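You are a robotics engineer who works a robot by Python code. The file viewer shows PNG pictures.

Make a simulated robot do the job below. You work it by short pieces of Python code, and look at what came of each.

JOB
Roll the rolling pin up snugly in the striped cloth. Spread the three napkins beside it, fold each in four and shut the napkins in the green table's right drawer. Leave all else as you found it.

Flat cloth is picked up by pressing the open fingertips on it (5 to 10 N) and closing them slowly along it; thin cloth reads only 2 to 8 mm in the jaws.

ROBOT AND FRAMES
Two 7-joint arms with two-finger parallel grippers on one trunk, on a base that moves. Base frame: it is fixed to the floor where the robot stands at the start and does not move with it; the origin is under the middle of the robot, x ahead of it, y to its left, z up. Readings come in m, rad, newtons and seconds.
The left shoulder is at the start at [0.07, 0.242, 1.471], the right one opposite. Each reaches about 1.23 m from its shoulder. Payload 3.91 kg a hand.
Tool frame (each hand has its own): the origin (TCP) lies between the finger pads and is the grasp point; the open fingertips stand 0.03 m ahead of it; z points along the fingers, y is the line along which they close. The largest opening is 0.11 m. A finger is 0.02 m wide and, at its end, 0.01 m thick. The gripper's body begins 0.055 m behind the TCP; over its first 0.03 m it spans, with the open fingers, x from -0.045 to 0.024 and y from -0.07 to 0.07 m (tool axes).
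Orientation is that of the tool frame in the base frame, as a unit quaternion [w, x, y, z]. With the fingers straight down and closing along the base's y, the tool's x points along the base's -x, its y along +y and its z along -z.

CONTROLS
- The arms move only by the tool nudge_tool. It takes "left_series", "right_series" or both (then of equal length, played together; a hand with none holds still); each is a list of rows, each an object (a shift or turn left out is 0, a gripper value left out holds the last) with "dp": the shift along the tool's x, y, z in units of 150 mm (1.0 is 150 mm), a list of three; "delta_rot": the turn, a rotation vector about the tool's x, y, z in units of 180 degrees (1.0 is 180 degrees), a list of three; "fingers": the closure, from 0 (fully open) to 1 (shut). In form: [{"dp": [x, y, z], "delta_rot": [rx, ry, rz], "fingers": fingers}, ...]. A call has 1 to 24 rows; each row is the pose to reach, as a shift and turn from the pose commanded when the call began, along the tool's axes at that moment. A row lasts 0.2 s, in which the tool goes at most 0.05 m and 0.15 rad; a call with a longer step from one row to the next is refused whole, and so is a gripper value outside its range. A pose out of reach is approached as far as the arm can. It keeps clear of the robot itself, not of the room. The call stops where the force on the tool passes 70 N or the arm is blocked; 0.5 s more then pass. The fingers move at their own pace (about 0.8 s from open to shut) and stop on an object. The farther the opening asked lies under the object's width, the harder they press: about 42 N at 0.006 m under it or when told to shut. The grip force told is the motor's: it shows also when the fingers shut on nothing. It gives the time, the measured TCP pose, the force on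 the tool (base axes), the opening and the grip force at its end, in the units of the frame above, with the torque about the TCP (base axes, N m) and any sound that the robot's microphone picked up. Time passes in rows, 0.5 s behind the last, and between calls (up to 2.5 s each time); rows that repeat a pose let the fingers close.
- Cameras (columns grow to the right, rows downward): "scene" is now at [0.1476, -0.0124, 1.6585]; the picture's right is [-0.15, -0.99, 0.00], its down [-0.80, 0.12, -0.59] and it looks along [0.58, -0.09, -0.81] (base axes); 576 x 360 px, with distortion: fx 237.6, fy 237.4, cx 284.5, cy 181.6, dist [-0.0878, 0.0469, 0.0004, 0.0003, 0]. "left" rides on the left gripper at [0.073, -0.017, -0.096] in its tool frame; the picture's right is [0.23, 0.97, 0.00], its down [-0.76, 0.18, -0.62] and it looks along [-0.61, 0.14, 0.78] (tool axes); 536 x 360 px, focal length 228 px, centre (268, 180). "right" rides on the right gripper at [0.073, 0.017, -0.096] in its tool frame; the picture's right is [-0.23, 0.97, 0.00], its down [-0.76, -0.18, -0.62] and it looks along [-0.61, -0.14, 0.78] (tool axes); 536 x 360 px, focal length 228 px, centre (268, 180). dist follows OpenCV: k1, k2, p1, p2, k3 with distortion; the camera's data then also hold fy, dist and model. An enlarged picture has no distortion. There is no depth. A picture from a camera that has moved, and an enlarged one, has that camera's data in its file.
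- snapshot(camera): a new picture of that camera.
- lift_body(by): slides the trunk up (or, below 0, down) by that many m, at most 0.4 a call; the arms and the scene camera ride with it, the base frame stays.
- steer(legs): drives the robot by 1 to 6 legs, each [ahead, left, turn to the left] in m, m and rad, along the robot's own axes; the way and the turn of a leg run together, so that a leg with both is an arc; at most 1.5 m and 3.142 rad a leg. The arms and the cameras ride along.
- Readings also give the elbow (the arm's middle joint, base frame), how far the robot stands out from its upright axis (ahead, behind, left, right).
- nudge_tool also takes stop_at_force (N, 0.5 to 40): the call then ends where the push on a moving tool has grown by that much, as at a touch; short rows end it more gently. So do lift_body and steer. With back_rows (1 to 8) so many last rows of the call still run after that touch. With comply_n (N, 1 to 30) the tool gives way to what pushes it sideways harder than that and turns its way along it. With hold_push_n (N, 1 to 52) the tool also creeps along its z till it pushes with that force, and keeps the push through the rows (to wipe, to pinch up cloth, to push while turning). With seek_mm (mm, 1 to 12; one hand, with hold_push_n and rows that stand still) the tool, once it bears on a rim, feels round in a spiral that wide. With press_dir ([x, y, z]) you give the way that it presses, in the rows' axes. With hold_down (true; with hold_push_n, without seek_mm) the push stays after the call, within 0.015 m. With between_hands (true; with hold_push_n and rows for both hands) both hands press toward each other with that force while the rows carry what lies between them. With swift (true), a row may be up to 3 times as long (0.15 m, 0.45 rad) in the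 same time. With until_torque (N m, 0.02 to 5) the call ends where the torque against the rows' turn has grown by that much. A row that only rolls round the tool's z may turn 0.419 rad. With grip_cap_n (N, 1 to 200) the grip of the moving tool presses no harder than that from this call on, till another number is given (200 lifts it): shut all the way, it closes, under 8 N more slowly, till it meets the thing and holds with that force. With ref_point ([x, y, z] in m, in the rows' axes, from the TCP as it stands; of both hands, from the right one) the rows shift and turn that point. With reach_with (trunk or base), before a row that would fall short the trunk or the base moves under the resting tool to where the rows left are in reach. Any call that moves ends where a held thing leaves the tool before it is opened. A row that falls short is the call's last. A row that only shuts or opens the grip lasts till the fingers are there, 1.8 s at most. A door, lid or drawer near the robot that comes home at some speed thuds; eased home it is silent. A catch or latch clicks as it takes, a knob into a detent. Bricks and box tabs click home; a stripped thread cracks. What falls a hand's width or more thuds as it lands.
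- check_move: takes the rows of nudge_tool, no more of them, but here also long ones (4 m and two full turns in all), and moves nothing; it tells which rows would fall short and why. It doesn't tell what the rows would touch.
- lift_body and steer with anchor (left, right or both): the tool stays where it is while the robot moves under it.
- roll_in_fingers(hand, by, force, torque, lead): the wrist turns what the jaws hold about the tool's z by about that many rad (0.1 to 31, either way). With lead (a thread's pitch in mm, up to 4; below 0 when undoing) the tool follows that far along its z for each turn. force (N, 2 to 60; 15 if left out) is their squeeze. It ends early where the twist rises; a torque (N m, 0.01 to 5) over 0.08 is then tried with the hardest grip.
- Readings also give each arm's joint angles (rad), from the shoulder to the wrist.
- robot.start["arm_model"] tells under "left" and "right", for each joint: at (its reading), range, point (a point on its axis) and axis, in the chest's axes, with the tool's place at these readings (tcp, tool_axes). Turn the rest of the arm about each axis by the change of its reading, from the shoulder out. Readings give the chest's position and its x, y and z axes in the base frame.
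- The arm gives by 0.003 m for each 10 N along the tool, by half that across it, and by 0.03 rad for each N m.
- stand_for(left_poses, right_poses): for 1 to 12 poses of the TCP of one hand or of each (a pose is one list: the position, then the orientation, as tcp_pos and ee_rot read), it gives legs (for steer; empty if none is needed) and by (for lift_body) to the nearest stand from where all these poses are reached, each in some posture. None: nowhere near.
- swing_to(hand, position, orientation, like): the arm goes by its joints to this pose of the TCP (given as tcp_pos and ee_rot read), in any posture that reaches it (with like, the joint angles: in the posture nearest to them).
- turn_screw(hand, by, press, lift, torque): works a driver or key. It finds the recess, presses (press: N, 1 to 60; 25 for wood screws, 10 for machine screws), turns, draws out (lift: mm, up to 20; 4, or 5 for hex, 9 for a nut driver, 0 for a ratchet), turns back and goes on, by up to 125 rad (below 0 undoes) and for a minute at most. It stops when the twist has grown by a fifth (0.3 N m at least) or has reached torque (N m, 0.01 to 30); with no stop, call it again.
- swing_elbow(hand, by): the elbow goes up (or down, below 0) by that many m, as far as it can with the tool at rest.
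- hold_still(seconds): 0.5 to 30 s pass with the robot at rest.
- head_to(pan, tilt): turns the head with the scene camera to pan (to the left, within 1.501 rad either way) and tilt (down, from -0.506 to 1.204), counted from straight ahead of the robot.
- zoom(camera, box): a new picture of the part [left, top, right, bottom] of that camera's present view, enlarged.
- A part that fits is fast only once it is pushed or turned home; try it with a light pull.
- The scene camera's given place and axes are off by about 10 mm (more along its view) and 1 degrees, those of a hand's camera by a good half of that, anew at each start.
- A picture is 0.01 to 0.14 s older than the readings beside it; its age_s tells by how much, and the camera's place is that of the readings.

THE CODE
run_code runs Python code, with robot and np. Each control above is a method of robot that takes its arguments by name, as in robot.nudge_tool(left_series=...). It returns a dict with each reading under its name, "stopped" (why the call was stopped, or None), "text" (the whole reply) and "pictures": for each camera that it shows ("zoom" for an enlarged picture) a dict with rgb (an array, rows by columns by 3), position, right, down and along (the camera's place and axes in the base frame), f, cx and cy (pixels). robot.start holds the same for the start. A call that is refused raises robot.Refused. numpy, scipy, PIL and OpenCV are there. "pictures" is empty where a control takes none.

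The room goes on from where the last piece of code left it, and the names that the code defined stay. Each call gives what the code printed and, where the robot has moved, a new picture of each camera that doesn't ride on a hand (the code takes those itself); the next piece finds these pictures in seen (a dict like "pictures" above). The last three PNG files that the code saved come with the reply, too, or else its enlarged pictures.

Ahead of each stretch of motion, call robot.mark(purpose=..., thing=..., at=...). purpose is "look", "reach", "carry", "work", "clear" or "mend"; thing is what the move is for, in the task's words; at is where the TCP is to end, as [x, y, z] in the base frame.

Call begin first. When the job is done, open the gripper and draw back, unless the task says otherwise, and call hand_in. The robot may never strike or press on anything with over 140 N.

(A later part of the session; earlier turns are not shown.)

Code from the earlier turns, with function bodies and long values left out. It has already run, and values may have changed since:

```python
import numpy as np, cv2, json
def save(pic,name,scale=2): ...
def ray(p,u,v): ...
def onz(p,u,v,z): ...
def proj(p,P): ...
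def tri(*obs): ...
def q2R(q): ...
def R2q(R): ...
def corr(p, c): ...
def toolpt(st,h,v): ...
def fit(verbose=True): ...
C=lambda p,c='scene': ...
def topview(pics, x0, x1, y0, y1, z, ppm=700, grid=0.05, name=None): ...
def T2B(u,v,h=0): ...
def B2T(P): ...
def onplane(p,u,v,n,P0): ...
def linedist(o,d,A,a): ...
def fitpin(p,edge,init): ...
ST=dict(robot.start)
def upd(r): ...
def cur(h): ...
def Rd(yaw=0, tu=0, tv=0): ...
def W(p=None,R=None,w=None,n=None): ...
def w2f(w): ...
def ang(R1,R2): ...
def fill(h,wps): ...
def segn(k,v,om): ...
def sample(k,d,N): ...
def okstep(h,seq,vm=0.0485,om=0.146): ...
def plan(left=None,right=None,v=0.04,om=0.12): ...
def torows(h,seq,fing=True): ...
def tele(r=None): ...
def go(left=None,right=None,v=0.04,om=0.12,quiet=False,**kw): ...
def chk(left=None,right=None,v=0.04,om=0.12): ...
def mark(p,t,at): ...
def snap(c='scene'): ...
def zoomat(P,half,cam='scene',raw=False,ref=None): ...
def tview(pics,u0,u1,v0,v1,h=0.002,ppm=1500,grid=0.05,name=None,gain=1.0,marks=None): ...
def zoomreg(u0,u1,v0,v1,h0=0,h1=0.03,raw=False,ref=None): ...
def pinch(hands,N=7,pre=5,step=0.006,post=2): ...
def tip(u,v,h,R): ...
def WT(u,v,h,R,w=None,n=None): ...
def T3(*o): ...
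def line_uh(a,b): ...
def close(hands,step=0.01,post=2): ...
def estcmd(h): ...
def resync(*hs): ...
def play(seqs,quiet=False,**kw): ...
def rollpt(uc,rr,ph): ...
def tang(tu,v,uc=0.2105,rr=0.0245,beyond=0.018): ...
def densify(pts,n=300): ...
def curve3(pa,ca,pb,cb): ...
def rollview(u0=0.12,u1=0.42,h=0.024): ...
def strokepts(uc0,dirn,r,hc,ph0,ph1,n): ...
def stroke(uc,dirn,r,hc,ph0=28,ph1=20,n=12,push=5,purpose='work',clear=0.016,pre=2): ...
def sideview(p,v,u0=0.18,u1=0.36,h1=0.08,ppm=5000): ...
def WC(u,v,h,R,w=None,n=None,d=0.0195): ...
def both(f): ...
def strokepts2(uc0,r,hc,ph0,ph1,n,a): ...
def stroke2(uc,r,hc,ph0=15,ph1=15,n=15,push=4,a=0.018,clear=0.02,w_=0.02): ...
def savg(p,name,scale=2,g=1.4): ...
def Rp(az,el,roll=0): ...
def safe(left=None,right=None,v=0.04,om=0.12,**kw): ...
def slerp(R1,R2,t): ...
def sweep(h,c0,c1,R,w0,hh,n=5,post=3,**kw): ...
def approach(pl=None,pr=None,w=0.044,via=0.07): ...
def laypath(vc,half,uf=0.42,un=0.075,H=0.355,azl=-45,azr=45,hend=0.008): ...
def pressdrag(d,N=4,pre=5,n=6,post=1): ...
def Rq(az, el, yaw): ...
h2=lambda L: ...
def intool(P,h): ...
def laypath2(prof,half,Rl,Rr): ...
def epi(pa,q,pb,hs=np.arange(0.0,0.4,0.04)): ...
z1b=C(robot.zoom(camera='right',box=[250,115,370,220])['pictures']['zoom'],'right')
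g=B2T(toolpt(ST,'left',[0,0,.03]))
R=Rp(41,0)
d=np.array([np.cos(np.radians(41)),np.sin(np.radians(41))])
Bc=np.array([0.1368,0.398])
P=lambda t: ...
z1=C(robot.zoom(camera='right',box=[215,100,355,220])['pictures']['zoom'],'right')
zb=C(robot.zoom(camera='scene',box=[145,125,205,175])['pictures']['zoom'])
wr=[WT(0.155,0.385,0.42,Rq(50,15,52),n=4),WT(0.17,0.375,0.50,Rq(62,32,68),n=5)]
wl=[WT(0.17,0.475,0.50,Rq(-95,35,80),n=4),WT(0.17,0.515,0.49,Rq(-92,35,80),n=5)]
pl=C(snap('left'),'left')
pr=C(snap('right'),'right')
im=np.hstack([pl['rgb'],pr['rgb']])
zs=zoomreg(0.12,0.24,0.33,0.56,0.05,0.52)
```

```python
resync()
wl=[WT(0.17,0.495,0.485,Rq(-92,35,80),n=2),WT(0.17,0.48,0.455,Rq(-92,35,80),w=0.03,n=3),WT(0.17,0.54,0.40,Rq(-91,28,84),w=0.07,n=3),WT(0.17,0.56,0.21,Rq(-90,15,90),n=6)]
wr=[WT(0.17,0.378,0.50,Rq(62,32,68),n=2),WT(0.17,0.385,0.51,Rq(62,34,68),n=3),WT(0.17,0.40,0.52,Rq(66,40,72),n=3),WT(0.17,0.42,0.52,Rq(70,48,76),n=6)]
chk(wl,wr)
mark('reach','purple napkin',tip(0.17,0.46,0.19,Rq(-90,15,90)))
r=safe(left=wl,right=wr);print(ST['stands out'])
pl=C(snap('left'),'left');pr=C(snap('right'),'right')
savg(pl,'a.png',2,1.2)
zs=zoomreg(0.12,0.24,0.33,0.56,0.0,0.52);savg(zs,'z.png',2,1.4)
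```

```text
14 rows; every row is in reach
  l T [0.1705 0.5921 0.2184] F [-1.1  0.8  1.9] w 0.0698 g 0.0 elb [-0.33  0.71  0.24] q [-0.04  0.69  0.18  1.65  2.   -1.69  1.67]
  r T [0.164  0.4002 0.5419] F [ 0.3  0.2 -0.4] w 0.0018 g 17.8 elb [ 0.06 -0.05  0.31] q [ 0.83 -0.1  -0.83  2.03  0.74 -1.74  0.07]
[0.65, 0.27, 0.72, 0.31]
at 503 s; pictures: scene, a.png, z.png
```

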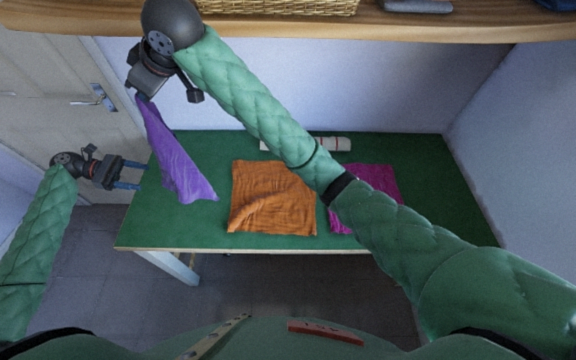

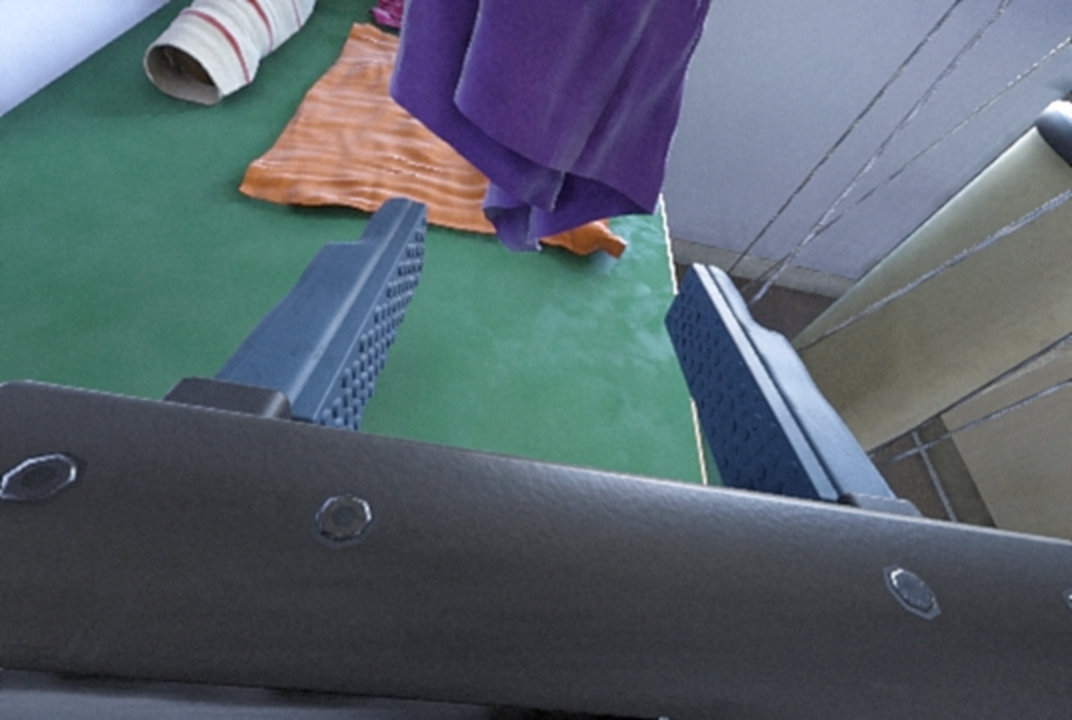

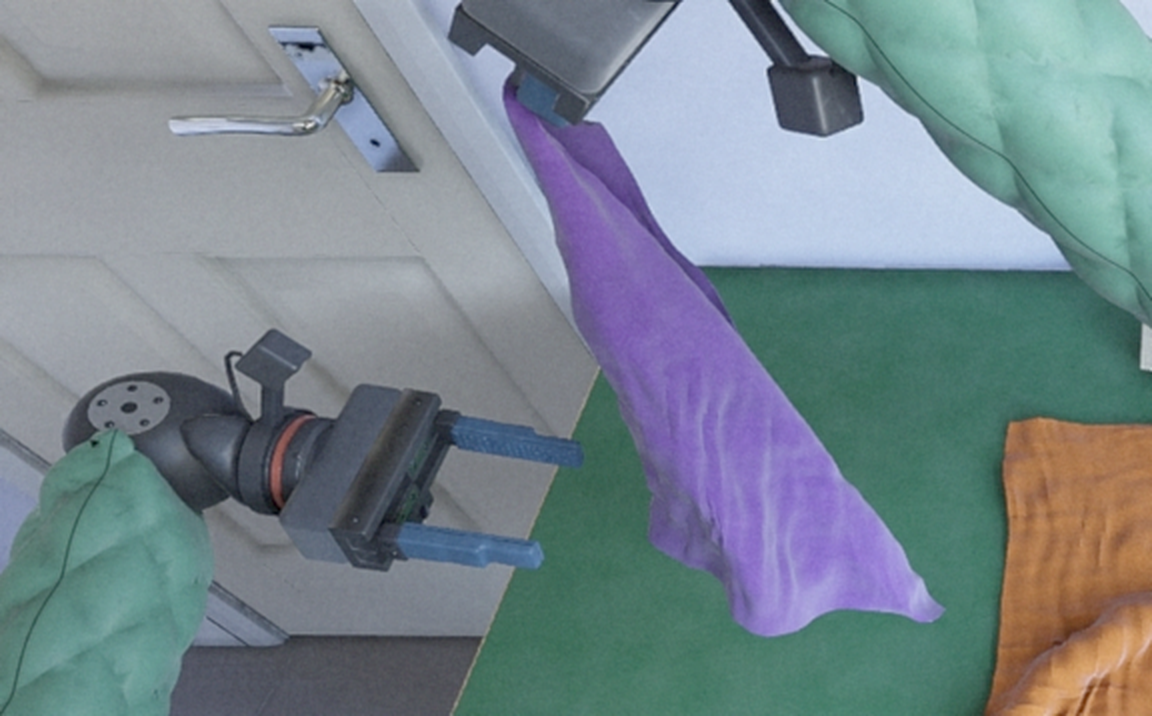

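```python
z2=C(robot.zoom(camera='left',box=[170,0,370,135])['pictures']['zoom'],'left');savg(z2,'a.png',2,1.4)
savg(pr,'b.png',2,1.2)
zb=C(robot.zoom(camera='scene',box=[145,140,230,210])['pictures']['zoom']);savg(zb,'z2.png',2,1.3)
g=B2T(toolpt(ST,'right',[0,0,.03]));print(g)
def along(pa,q,pb,ds):
    o,d=ray(pa,q[0]/2,q[1]/2)
    for t in ds:
        P=o+d/np.linalg.norm(d)*t;print('  ',np.round(B2T(P),3),'dist',round(np.linalg.norm(B2T(P)-g),3),np.round(proj(pb,P)[0]*2))
for q in[(392,97),(455,100)]:
    print(q);along(pl,q,zb,np.arange(0.2,0.37,0.02))
print('right tip');along(zs,(943,612),pl,np.arange(0.72,0.92,0.03))
```

```text
[0.1711 0.4192 0.5198]
(392, 97)
   [0.234 0.486 0.201] dist 0.332 [436. 242.]
   [0.239 0.469 0.192] dist 0.339 [500. 249.]
   [0.243 0.452 0.182] dist 0.347 [562. 256.]
   [0.248 0.435 0.173] dist 0.355 [622. 262.]
   [0.253 0.418 0.164] dist 0.365 [681. 268.]
   [0.257 0.401 0.155] dist 0.376 [738. 275.]
   [0.262 0.384 0.145] dist 0.387 [794. 281.]
   [0.266 0.367 0.136] dist 0.399 [849. 287.]
   [0.271 0.349 0.127] dist 0.411 [902. 293.]
(455, 100)
   [0.212 0.481 0.203] dist 0.325 [433. 290.]
   [0.215 0.463 0.194] dist 0.332 [497. 301.]
   [0.217 0.446 0.185] dist 0.339 [560. 312.]
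   [0.219 0.428 0.176] dist 0.347 [622. 323.]
   [0.222 0.41  0.167] dist 0.357 [682. 333.]
   [0.224 0.393 0.158] dist 0.367 [741. 344.]
   [0.226 0.375 0.149] dist 0.378 [799. 354.]
   [0.229 0.357 0.14 ] dist 0.39 [855. 364.]
   [0.231 0.34  0.13 ] dist 0.402 [910. 373.]
right tip
   [0.075 0.293 0.235] dist 0.326 [741. -46.]
   [0.089 0.301 0.21 ] dist 0.342 [699.   1.]
   [0.104 0.308 0.185] dist 0.359 [662.  44.]
   [0.118 0.316 0.159] dist 0.379 [627.  83.]
   [0.132 0.323 0.134] dist 0.399 [595. 119.]
   [0.147 0.33  0.109] dist 0.421 [566. 152.]
   [0.161 0.338 0.084] dist 0.444 [540. 182.]
at 506 s; pictures: a.png, b.png, z2.png
```

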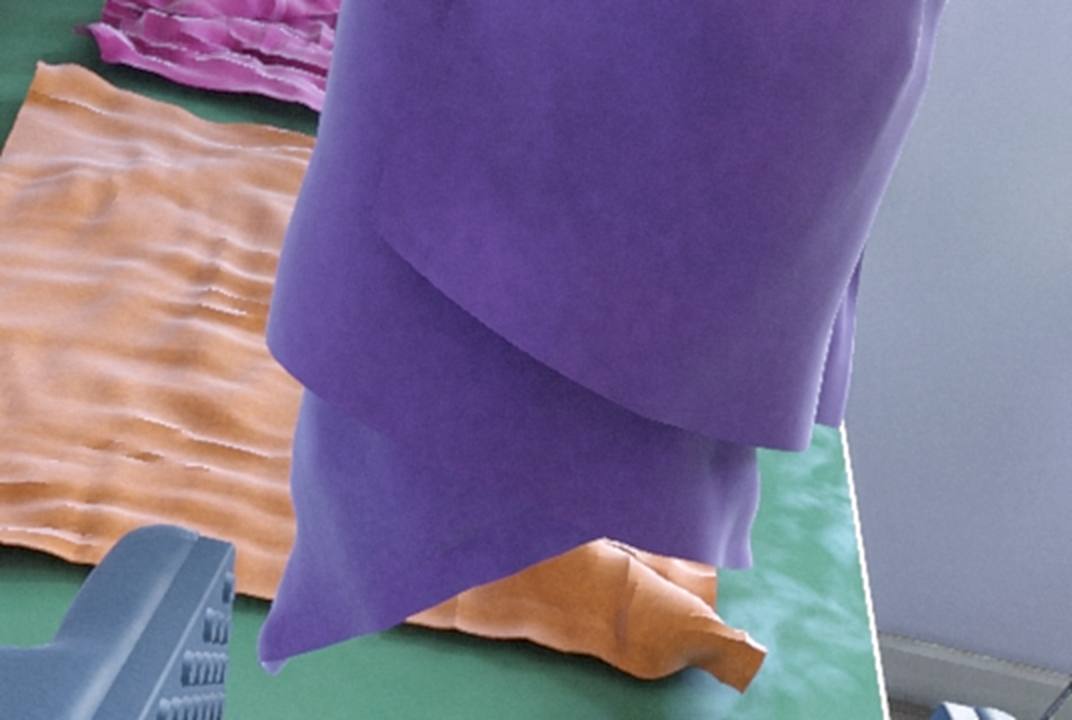

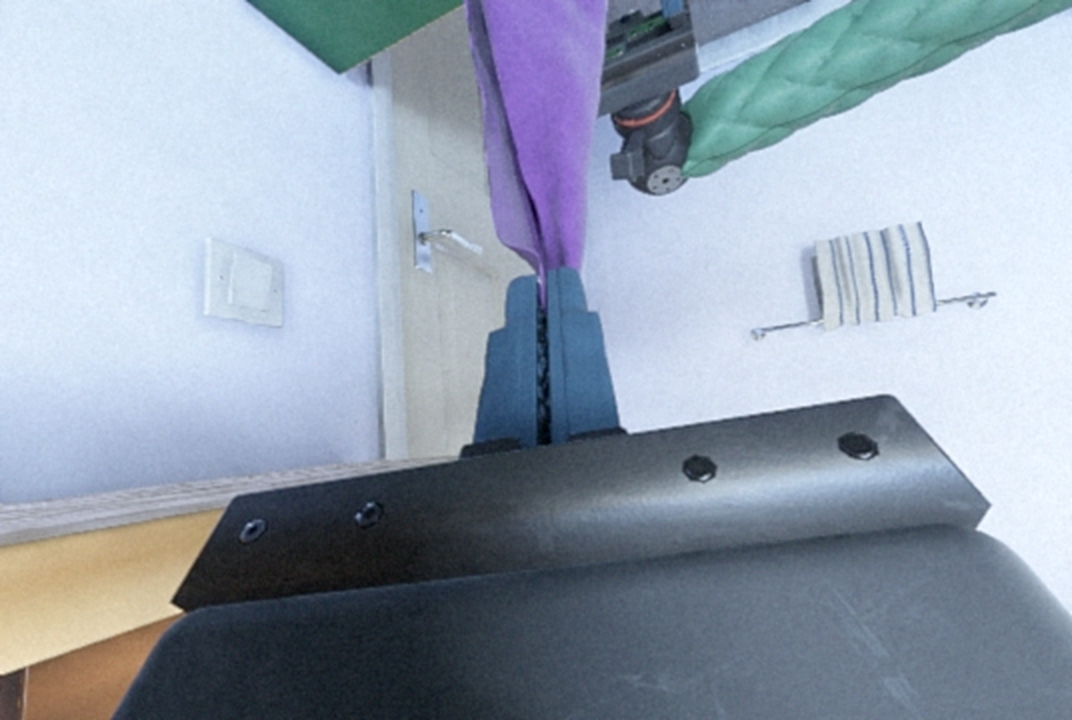

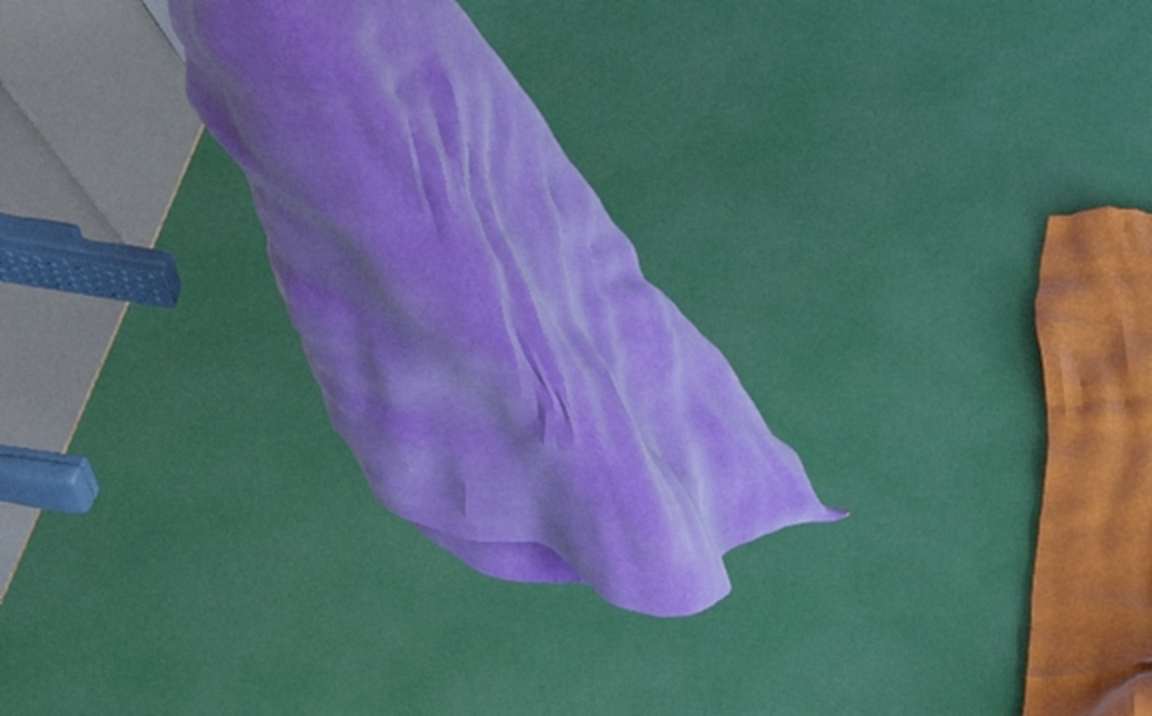

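```python
pl=C(snap('left'),'left');savg(pl,'b.png',2,1.4)
z2=C(robot.zoom(camera='left',box=[170,0,370,135])['pictures']['zoom'],'left');savg(z2,'a.png',2,1.6)
zb=C(robot.zoom(camera='scene',box=[125,90,235,210])['pictures']['zoom']);savg(zb,'z2.png',2,1.3)
```

```text
at 507 s; pictures: b.png, a.png, z2.png
```

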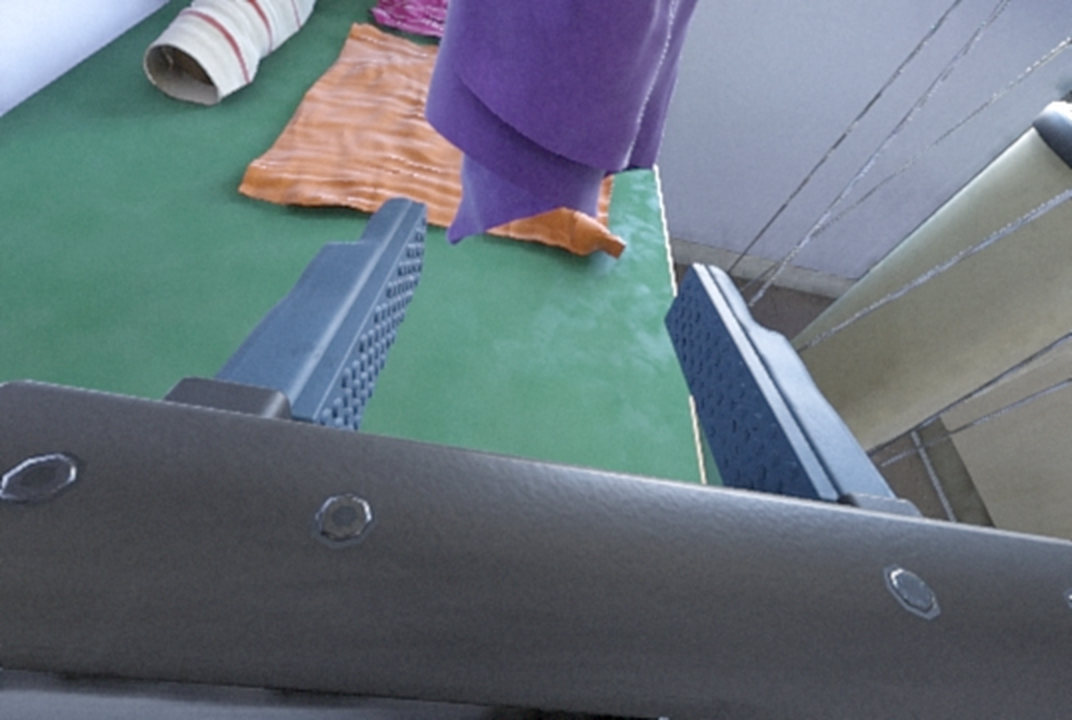

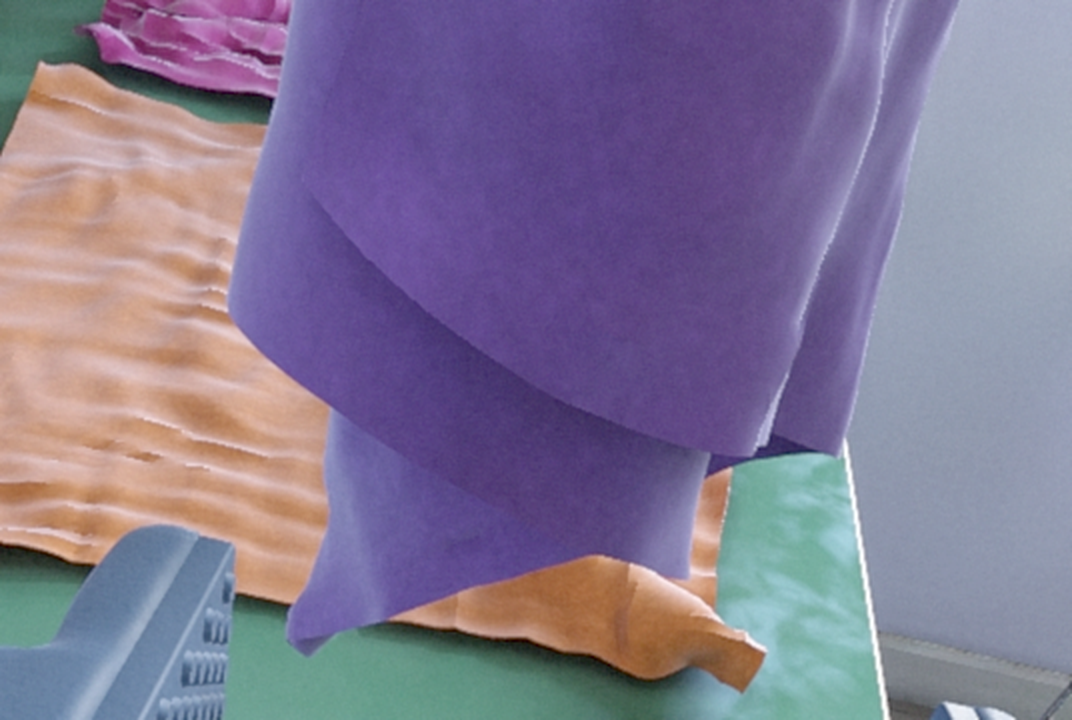

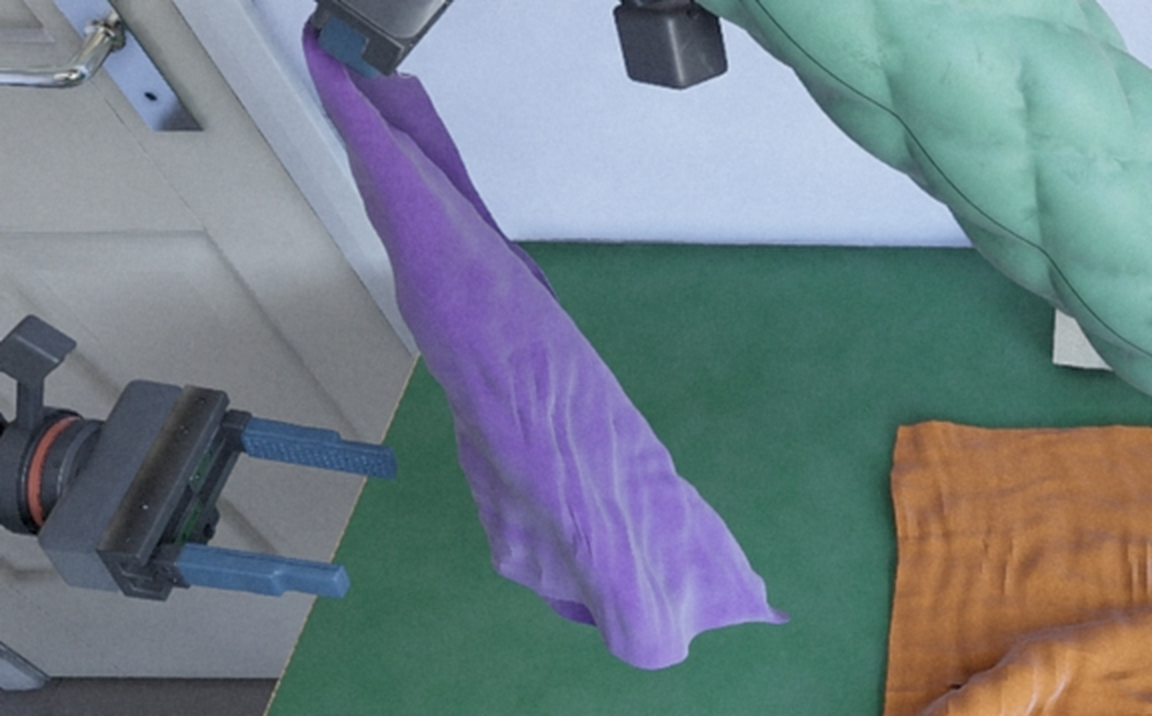

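```python
wr=[WT(0.185,0.42,0.52,Rq(60,52,32),n=7),WT(0.20,0.42,0.52,Rq(48,54,-14),n=8)]
wl=[WT(0.11,0.60,0.205,Rq(-68,15,112),n=7),WT(0.045,0.575,0.20,Rq(-48,15,132),w=0.06,n=8)]
chk(wl,wr)
mark('reach','purple napkin',tip(0.10,0.49,0.19,Rq(-48,15,132)))
r=safe(left=wl,right=wr);print(ST['stands out'])
```

```text
15 rows; every row is in reach
  l T [0.0249 0.5967 0.2082] F [-1.3  0.7  1.6] w 0.0598 g 0.0 elb [-0.58  0.58  0.21] q [-0.54  0.39  0.57  2.07  1.81 -1.16  1.86]
  r T [0.1875 0.4065 0.5444] F [ 0.4 -0.3 -0.2] w 0.0018 g 18.8 elb [ 0.11 -0.06  0.38] q [ 0.99 -0.07 -0.96  1.95  0.67 -1.83  1.67]
[0.63, 0.27, 0.69, 0.31]
at 511 s; pictures: scene
```

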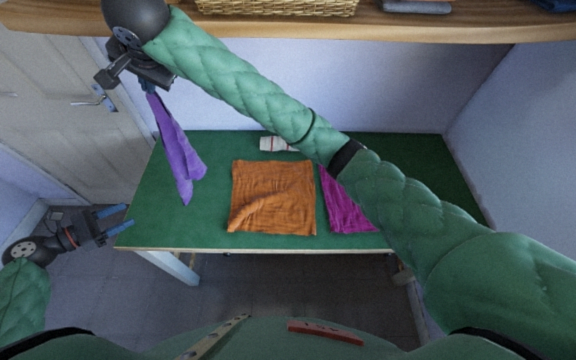

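```python
pl=C(snap('left'),'left');savg(pl,'b.png',2,1.3)
zb=C(robot.zoom(camera='scene',box=[105,100,225,225])['pictures']['zoom']);savg(zb,'z2.png',2,1.3)
```

```text
at 512 s; pictures: b.png, z2.png
```

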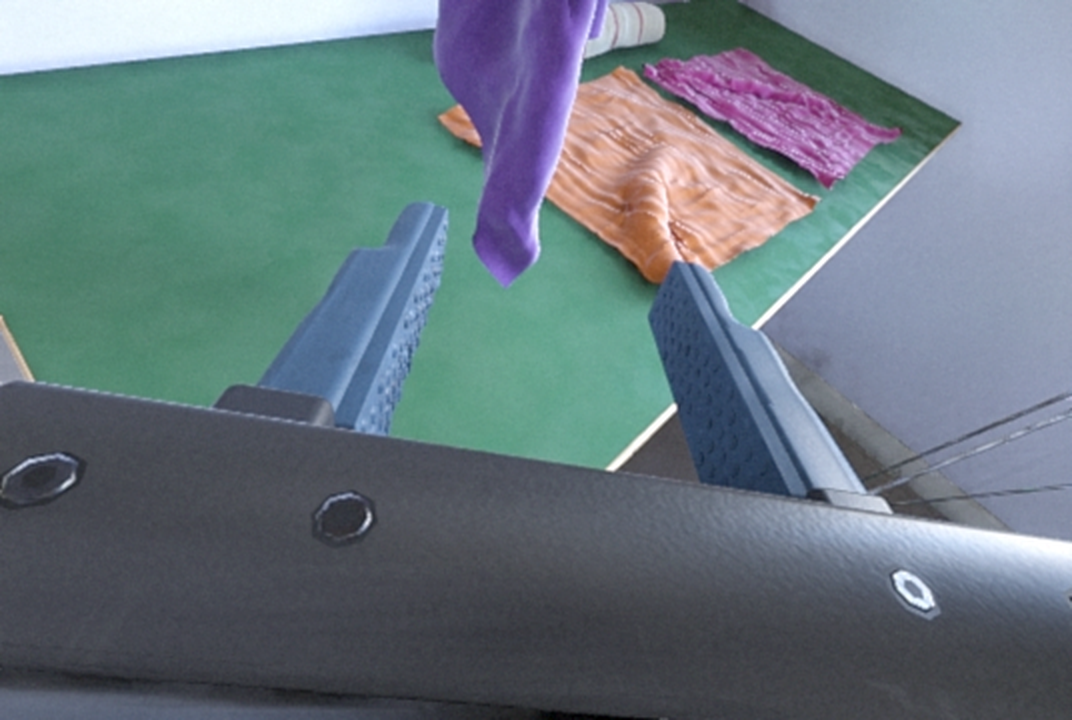

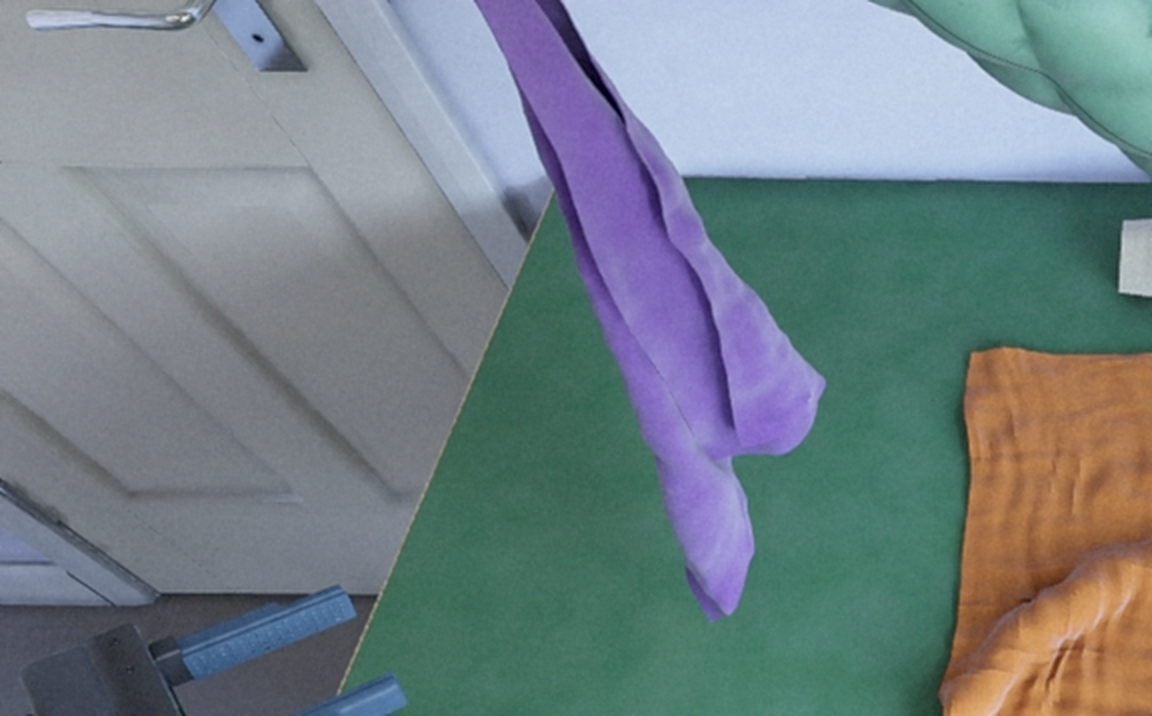

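```python
g=B2T(toolpt(ST,'right',[0,0,.03]));print(g)
X=T3((pl,507/2,287/2),(zb,713/2,622/2));print(X,np.linalg.norm(X[0]-g))
zc=C(robot.zoom(camera='scene',box=[165,150,215,200])['pictures']['zoom']);savg(zc,'z2.png',2,1.2)
z2=C(robot.zoom(camera='left',box=[200,0,320,90])['pictures']['zoom'],'left');savg(z2,'a.png',2,1.3)
for q in[(705,455),(737,445)]:
    print(q);along(zb,q,z2,np.arange(0.78,0.97,0.03))
```

```text
[0.1991 0.4196 0.52  ]
(array([0.143 , 0.4689, 0.0397]), [0.0019, 0.0019]) 0.48609870150020845
(705, 455)
   [0.137 0.405 0.246] dist 0.281 [1252. -295.]
   [0.153 0.416 0.223] dist 0.3 [1010. -100.]
   [0.168 0.427 0.2  ] dist 0.321 [802.  67.]
   [0.184 0.439 0.177] dist 0.343 [621. 212.]
   [0.2   0.45  0.154] dist 0.367 [463. 339.]
   [0.216 0.461 0.132] dist 0.391 [323. 452.]
   [0.232 0.472 0.109] dist 0.416 [198. 552.]
(737, 445)
   [0.145 0.39  0.244] dist 0.282 [1258. -298.]
   [0.161 0.4   0.222] dist 0.302 [1028. -114.]
   [0.177 0.411 0.199] dist 0.322 [830.  45.]
   [0.193 0.422 0.176] dist 0.345 [657. 184.]
   [0.209 0.432 0.153] dist 0.368 [505. 306.]
   [0.225 0.443 0.13 ] dist 0.392 [371. 414.]
   [0.241 0.454 0.107] dist 0.417 [251. 511.]
at 515 s; pictures: z2.png, a.png
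```

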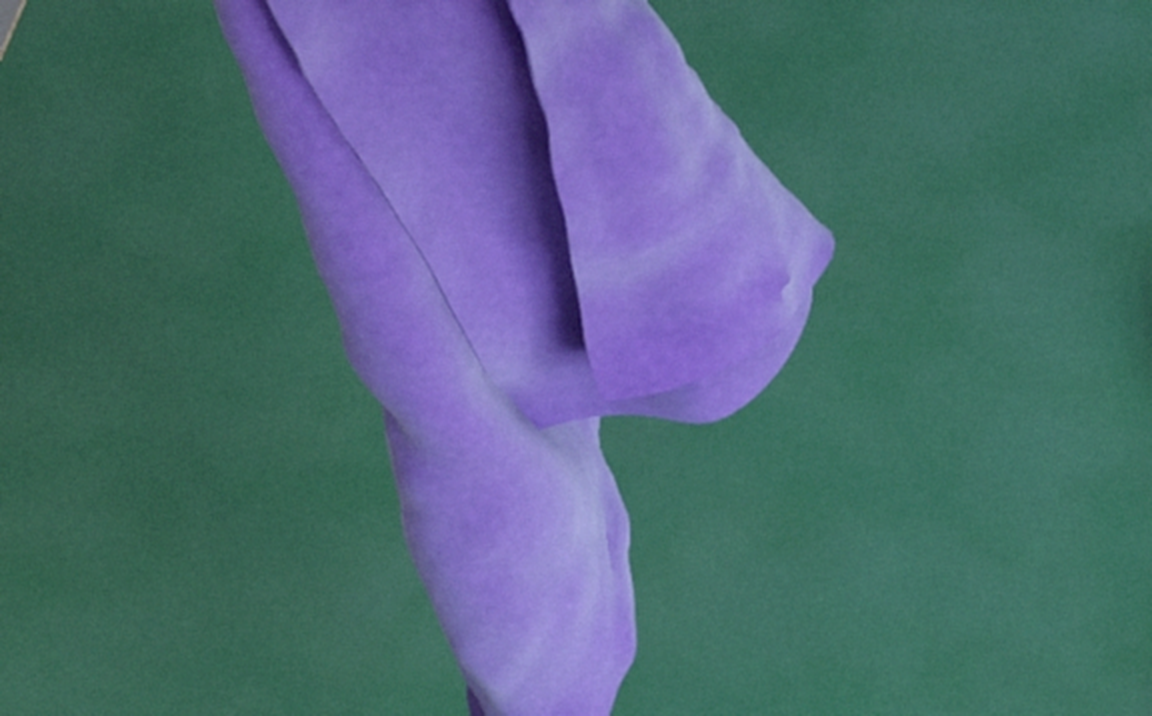

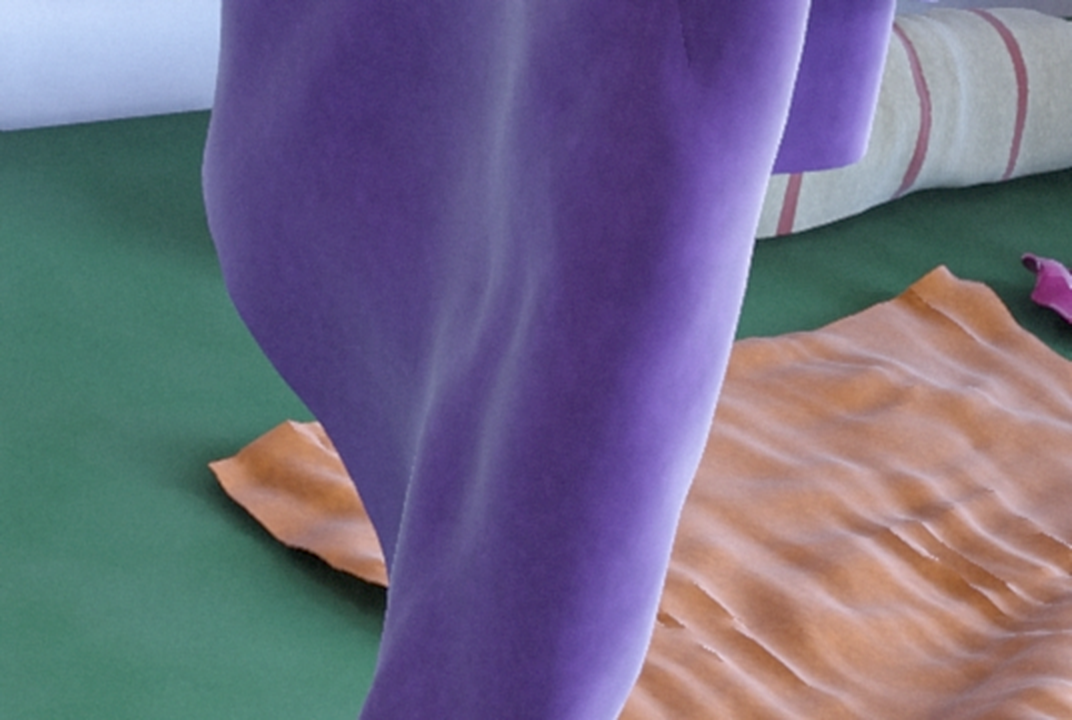

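```python
def atdist(pa,q,dist,near=True):
    o,d=ray(pa,q[0]/2,q[1]/2);d=d/np.linalg.norm(d);G=T2B(*g);b=d@(G-o);c=np.sqrt(max(b*b-(G-o)@(G-o)+dist**2,0))
    return o+d*(b+c)
for L0 in(0.325,0.34):
  print('L',L0)
  for nm,q,s in(('D',(598,402),0),('D1',(700,380),0.03),('D2',(790,290),0.07),('D3',(835,240),0.1),('C',(540,428),0),('C1',(620,415),0.025),('C2',(715,423),0.05),('C3',(790,350),0.085)):
    P=atdist(zc,q,np.hypot(L0,s));print(nm,np.round(B2T(P),3),np.round(proj(z2,P)[0]*2))
zd=C(robot.zoom(camera='scene',box=[140,90,210,170])['pictures']['zoom']);savg(zd,'z.png',2,1.2)
```

```text
L 0.325
D [0.176 0.413 0.196] [819.  71.]
D1 [0.183 0.391 0.195] [881.  43.]
D2 [0.214 0.376 0.191] [789. -14.]
D3 [0.233 0.37  0.185] [718. -28.]
C [0.168 0.424 0.197] [808.  98.]
C1 [0.173 0.407 0.195] [861.  83.]
C2 [0.172 0.385 0.194] [958.  84.]
C3 [0.198 0.374 0.187] [859.  55.]
L 0.34
D [0.187 0.42  0.18 ] [700. 166.]
D1 [0.195 0.397 0.179] [766. 135.]
D2 [0.225 0.382 0.176] [690.  67.]
D3 [0.244 0.376 0.171] [631.  45.]
C [0.179 0.432 0.181] [685. 196.]
C1 [0.184 0.414 0.179] [740. 178.]
C2 [0.183 0.392 0.178] [838. 178.]
C3 [0.209 0.38  0.172] [757. 136.]
at 515 s; pictures: z.png
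```

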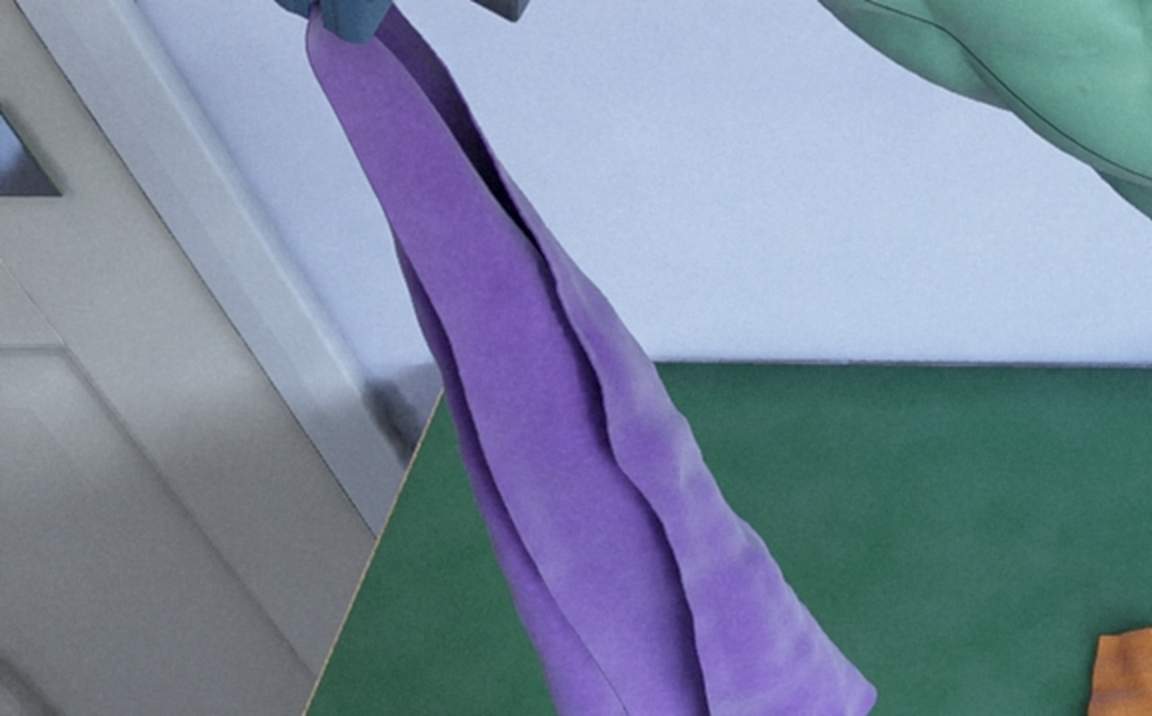

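```python
wl=[WT(0.085,0.52,0.31,Rq(-48,8,132),w=0.04,n=5),WT(0.125,0.465,0.405,Rq(-45,0,135),w=0.04,n=5)]
chk(wl)
mark('reach','purple napkin',tip(0.2,0.4,0.41,Rq(-45,0,135)))
r=safe(left=wl)
pl=C(snap('left'),'left');savg(pl,'b.png',2,1.3)
pr=C(snap('right'),'right');savg(pr,'a.png',2,1.3)
zd=C(robot.zoom(camera='scene',box=[135,85,215,190])['pictures']['zoom']);savg(zd,'z.png',2,1.3)
```

```text
10 rows; every row is in reach
  l T [0.1038 0.4871 0.4068] F [-1.6  0.6  1.4] w 0.04 g 0.1 elb [-0.48  0.59  0.18] q [-0.33  0.41  0.47  2.34  1.71 -0.94  2.26]
  r T [0.1877 0.4066 0.5443] F [ 0.4  0.1 -0.7] w 0.0018 g 18.2 elb [ 0.11 -0.06  0.38] q [ 0.99 -0.07 -0.96  1.96  0.67 -1.83  1.67]
at 517 s; pictures: scene, b.png, a.png, z.png
```

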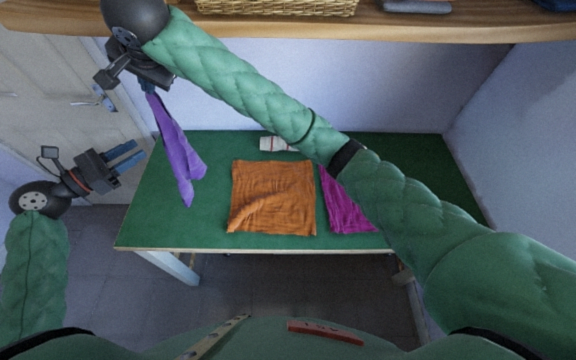

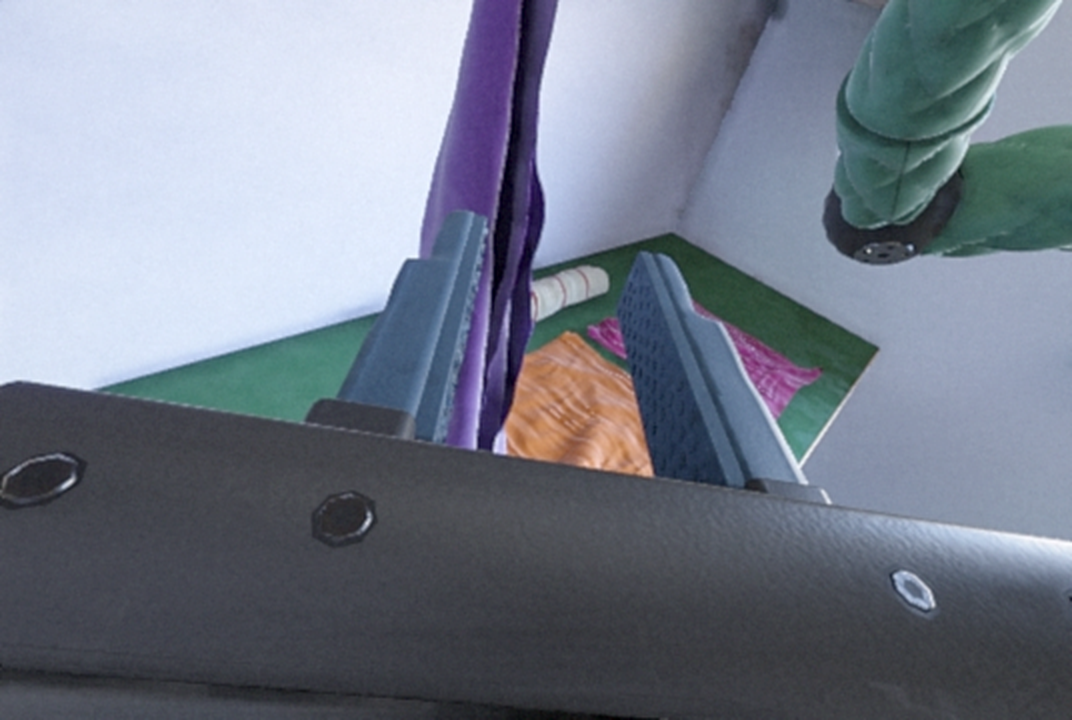

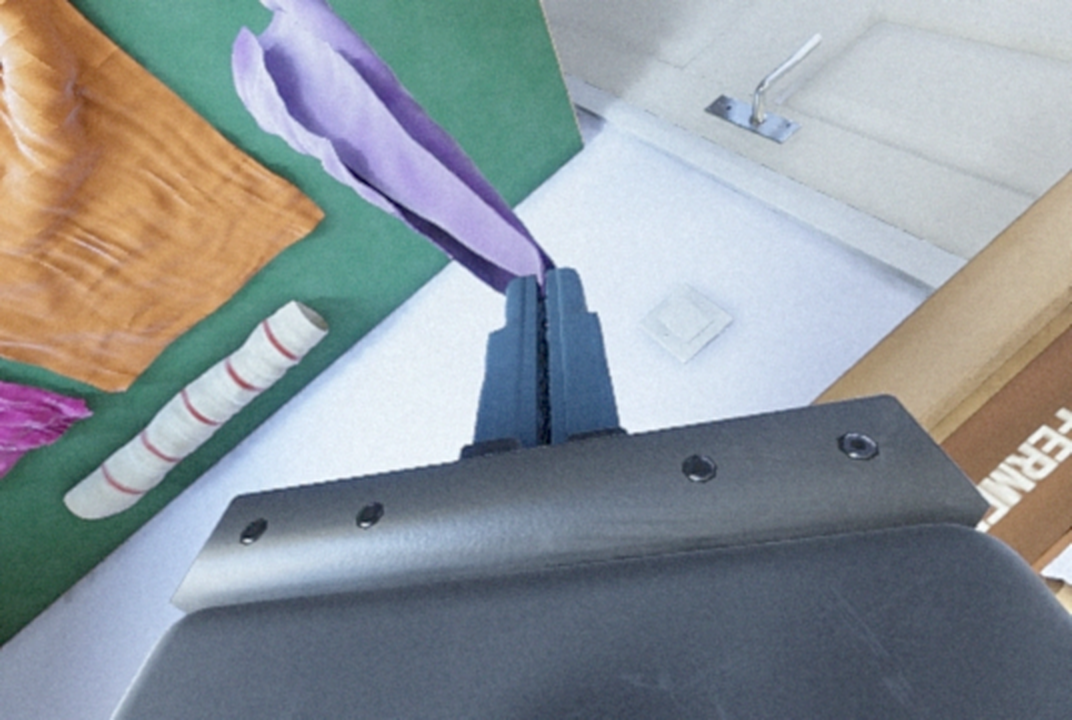

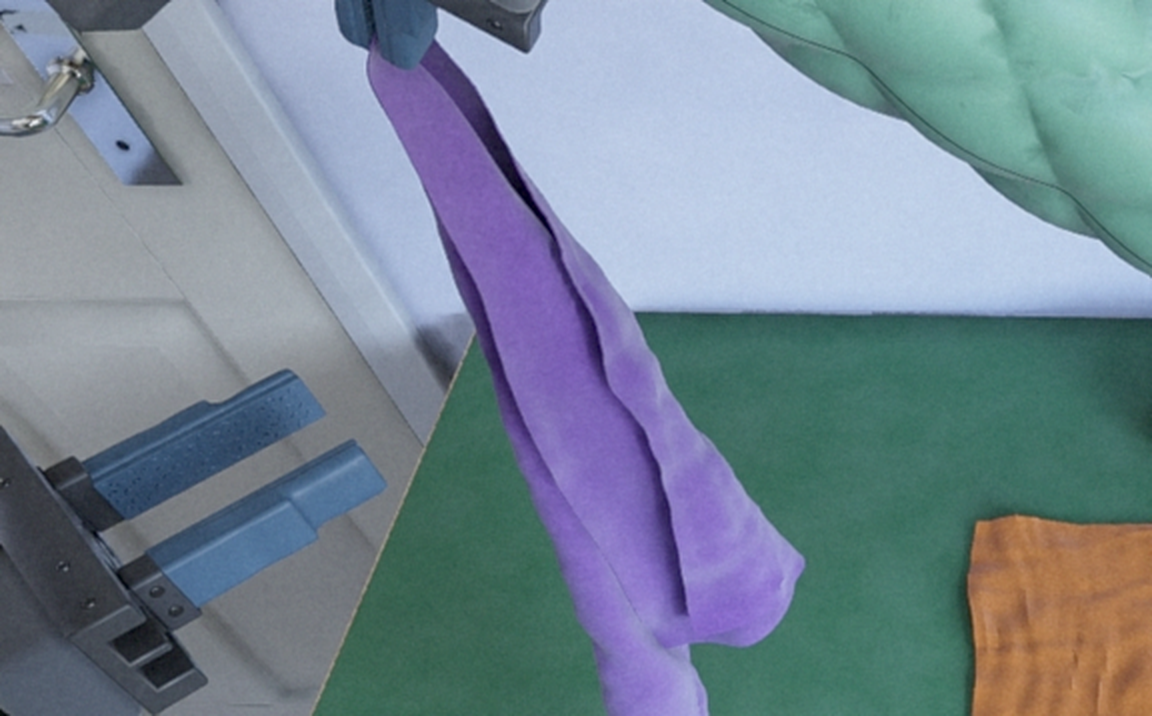

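```python
z1=C(robot.zoom(camera='right',box=[100,0,220,110])['pictures']['zoom'],'right');savg(z1,'a.png',2,0.9)
zc=C(robot.zoom(camera='scene',box=[165,150,215,200])['pictures']['zoom']);savg(zc,'z2.png',2,1.2)
z2=C(robot.zoom(camera='left',box=[200,100,320,235])['pictures']['zoom'],'left');savg(z2,'b.png',2,1.3)
print(T3((pr,247/2,27/2),(zd,690/2,632/2)))
```

```text
(array([0.1706, 0.4083, 0.2097]), [0.0006, 0.0006])
at 517 s; pictures: a.png, z2.png, b.png
```

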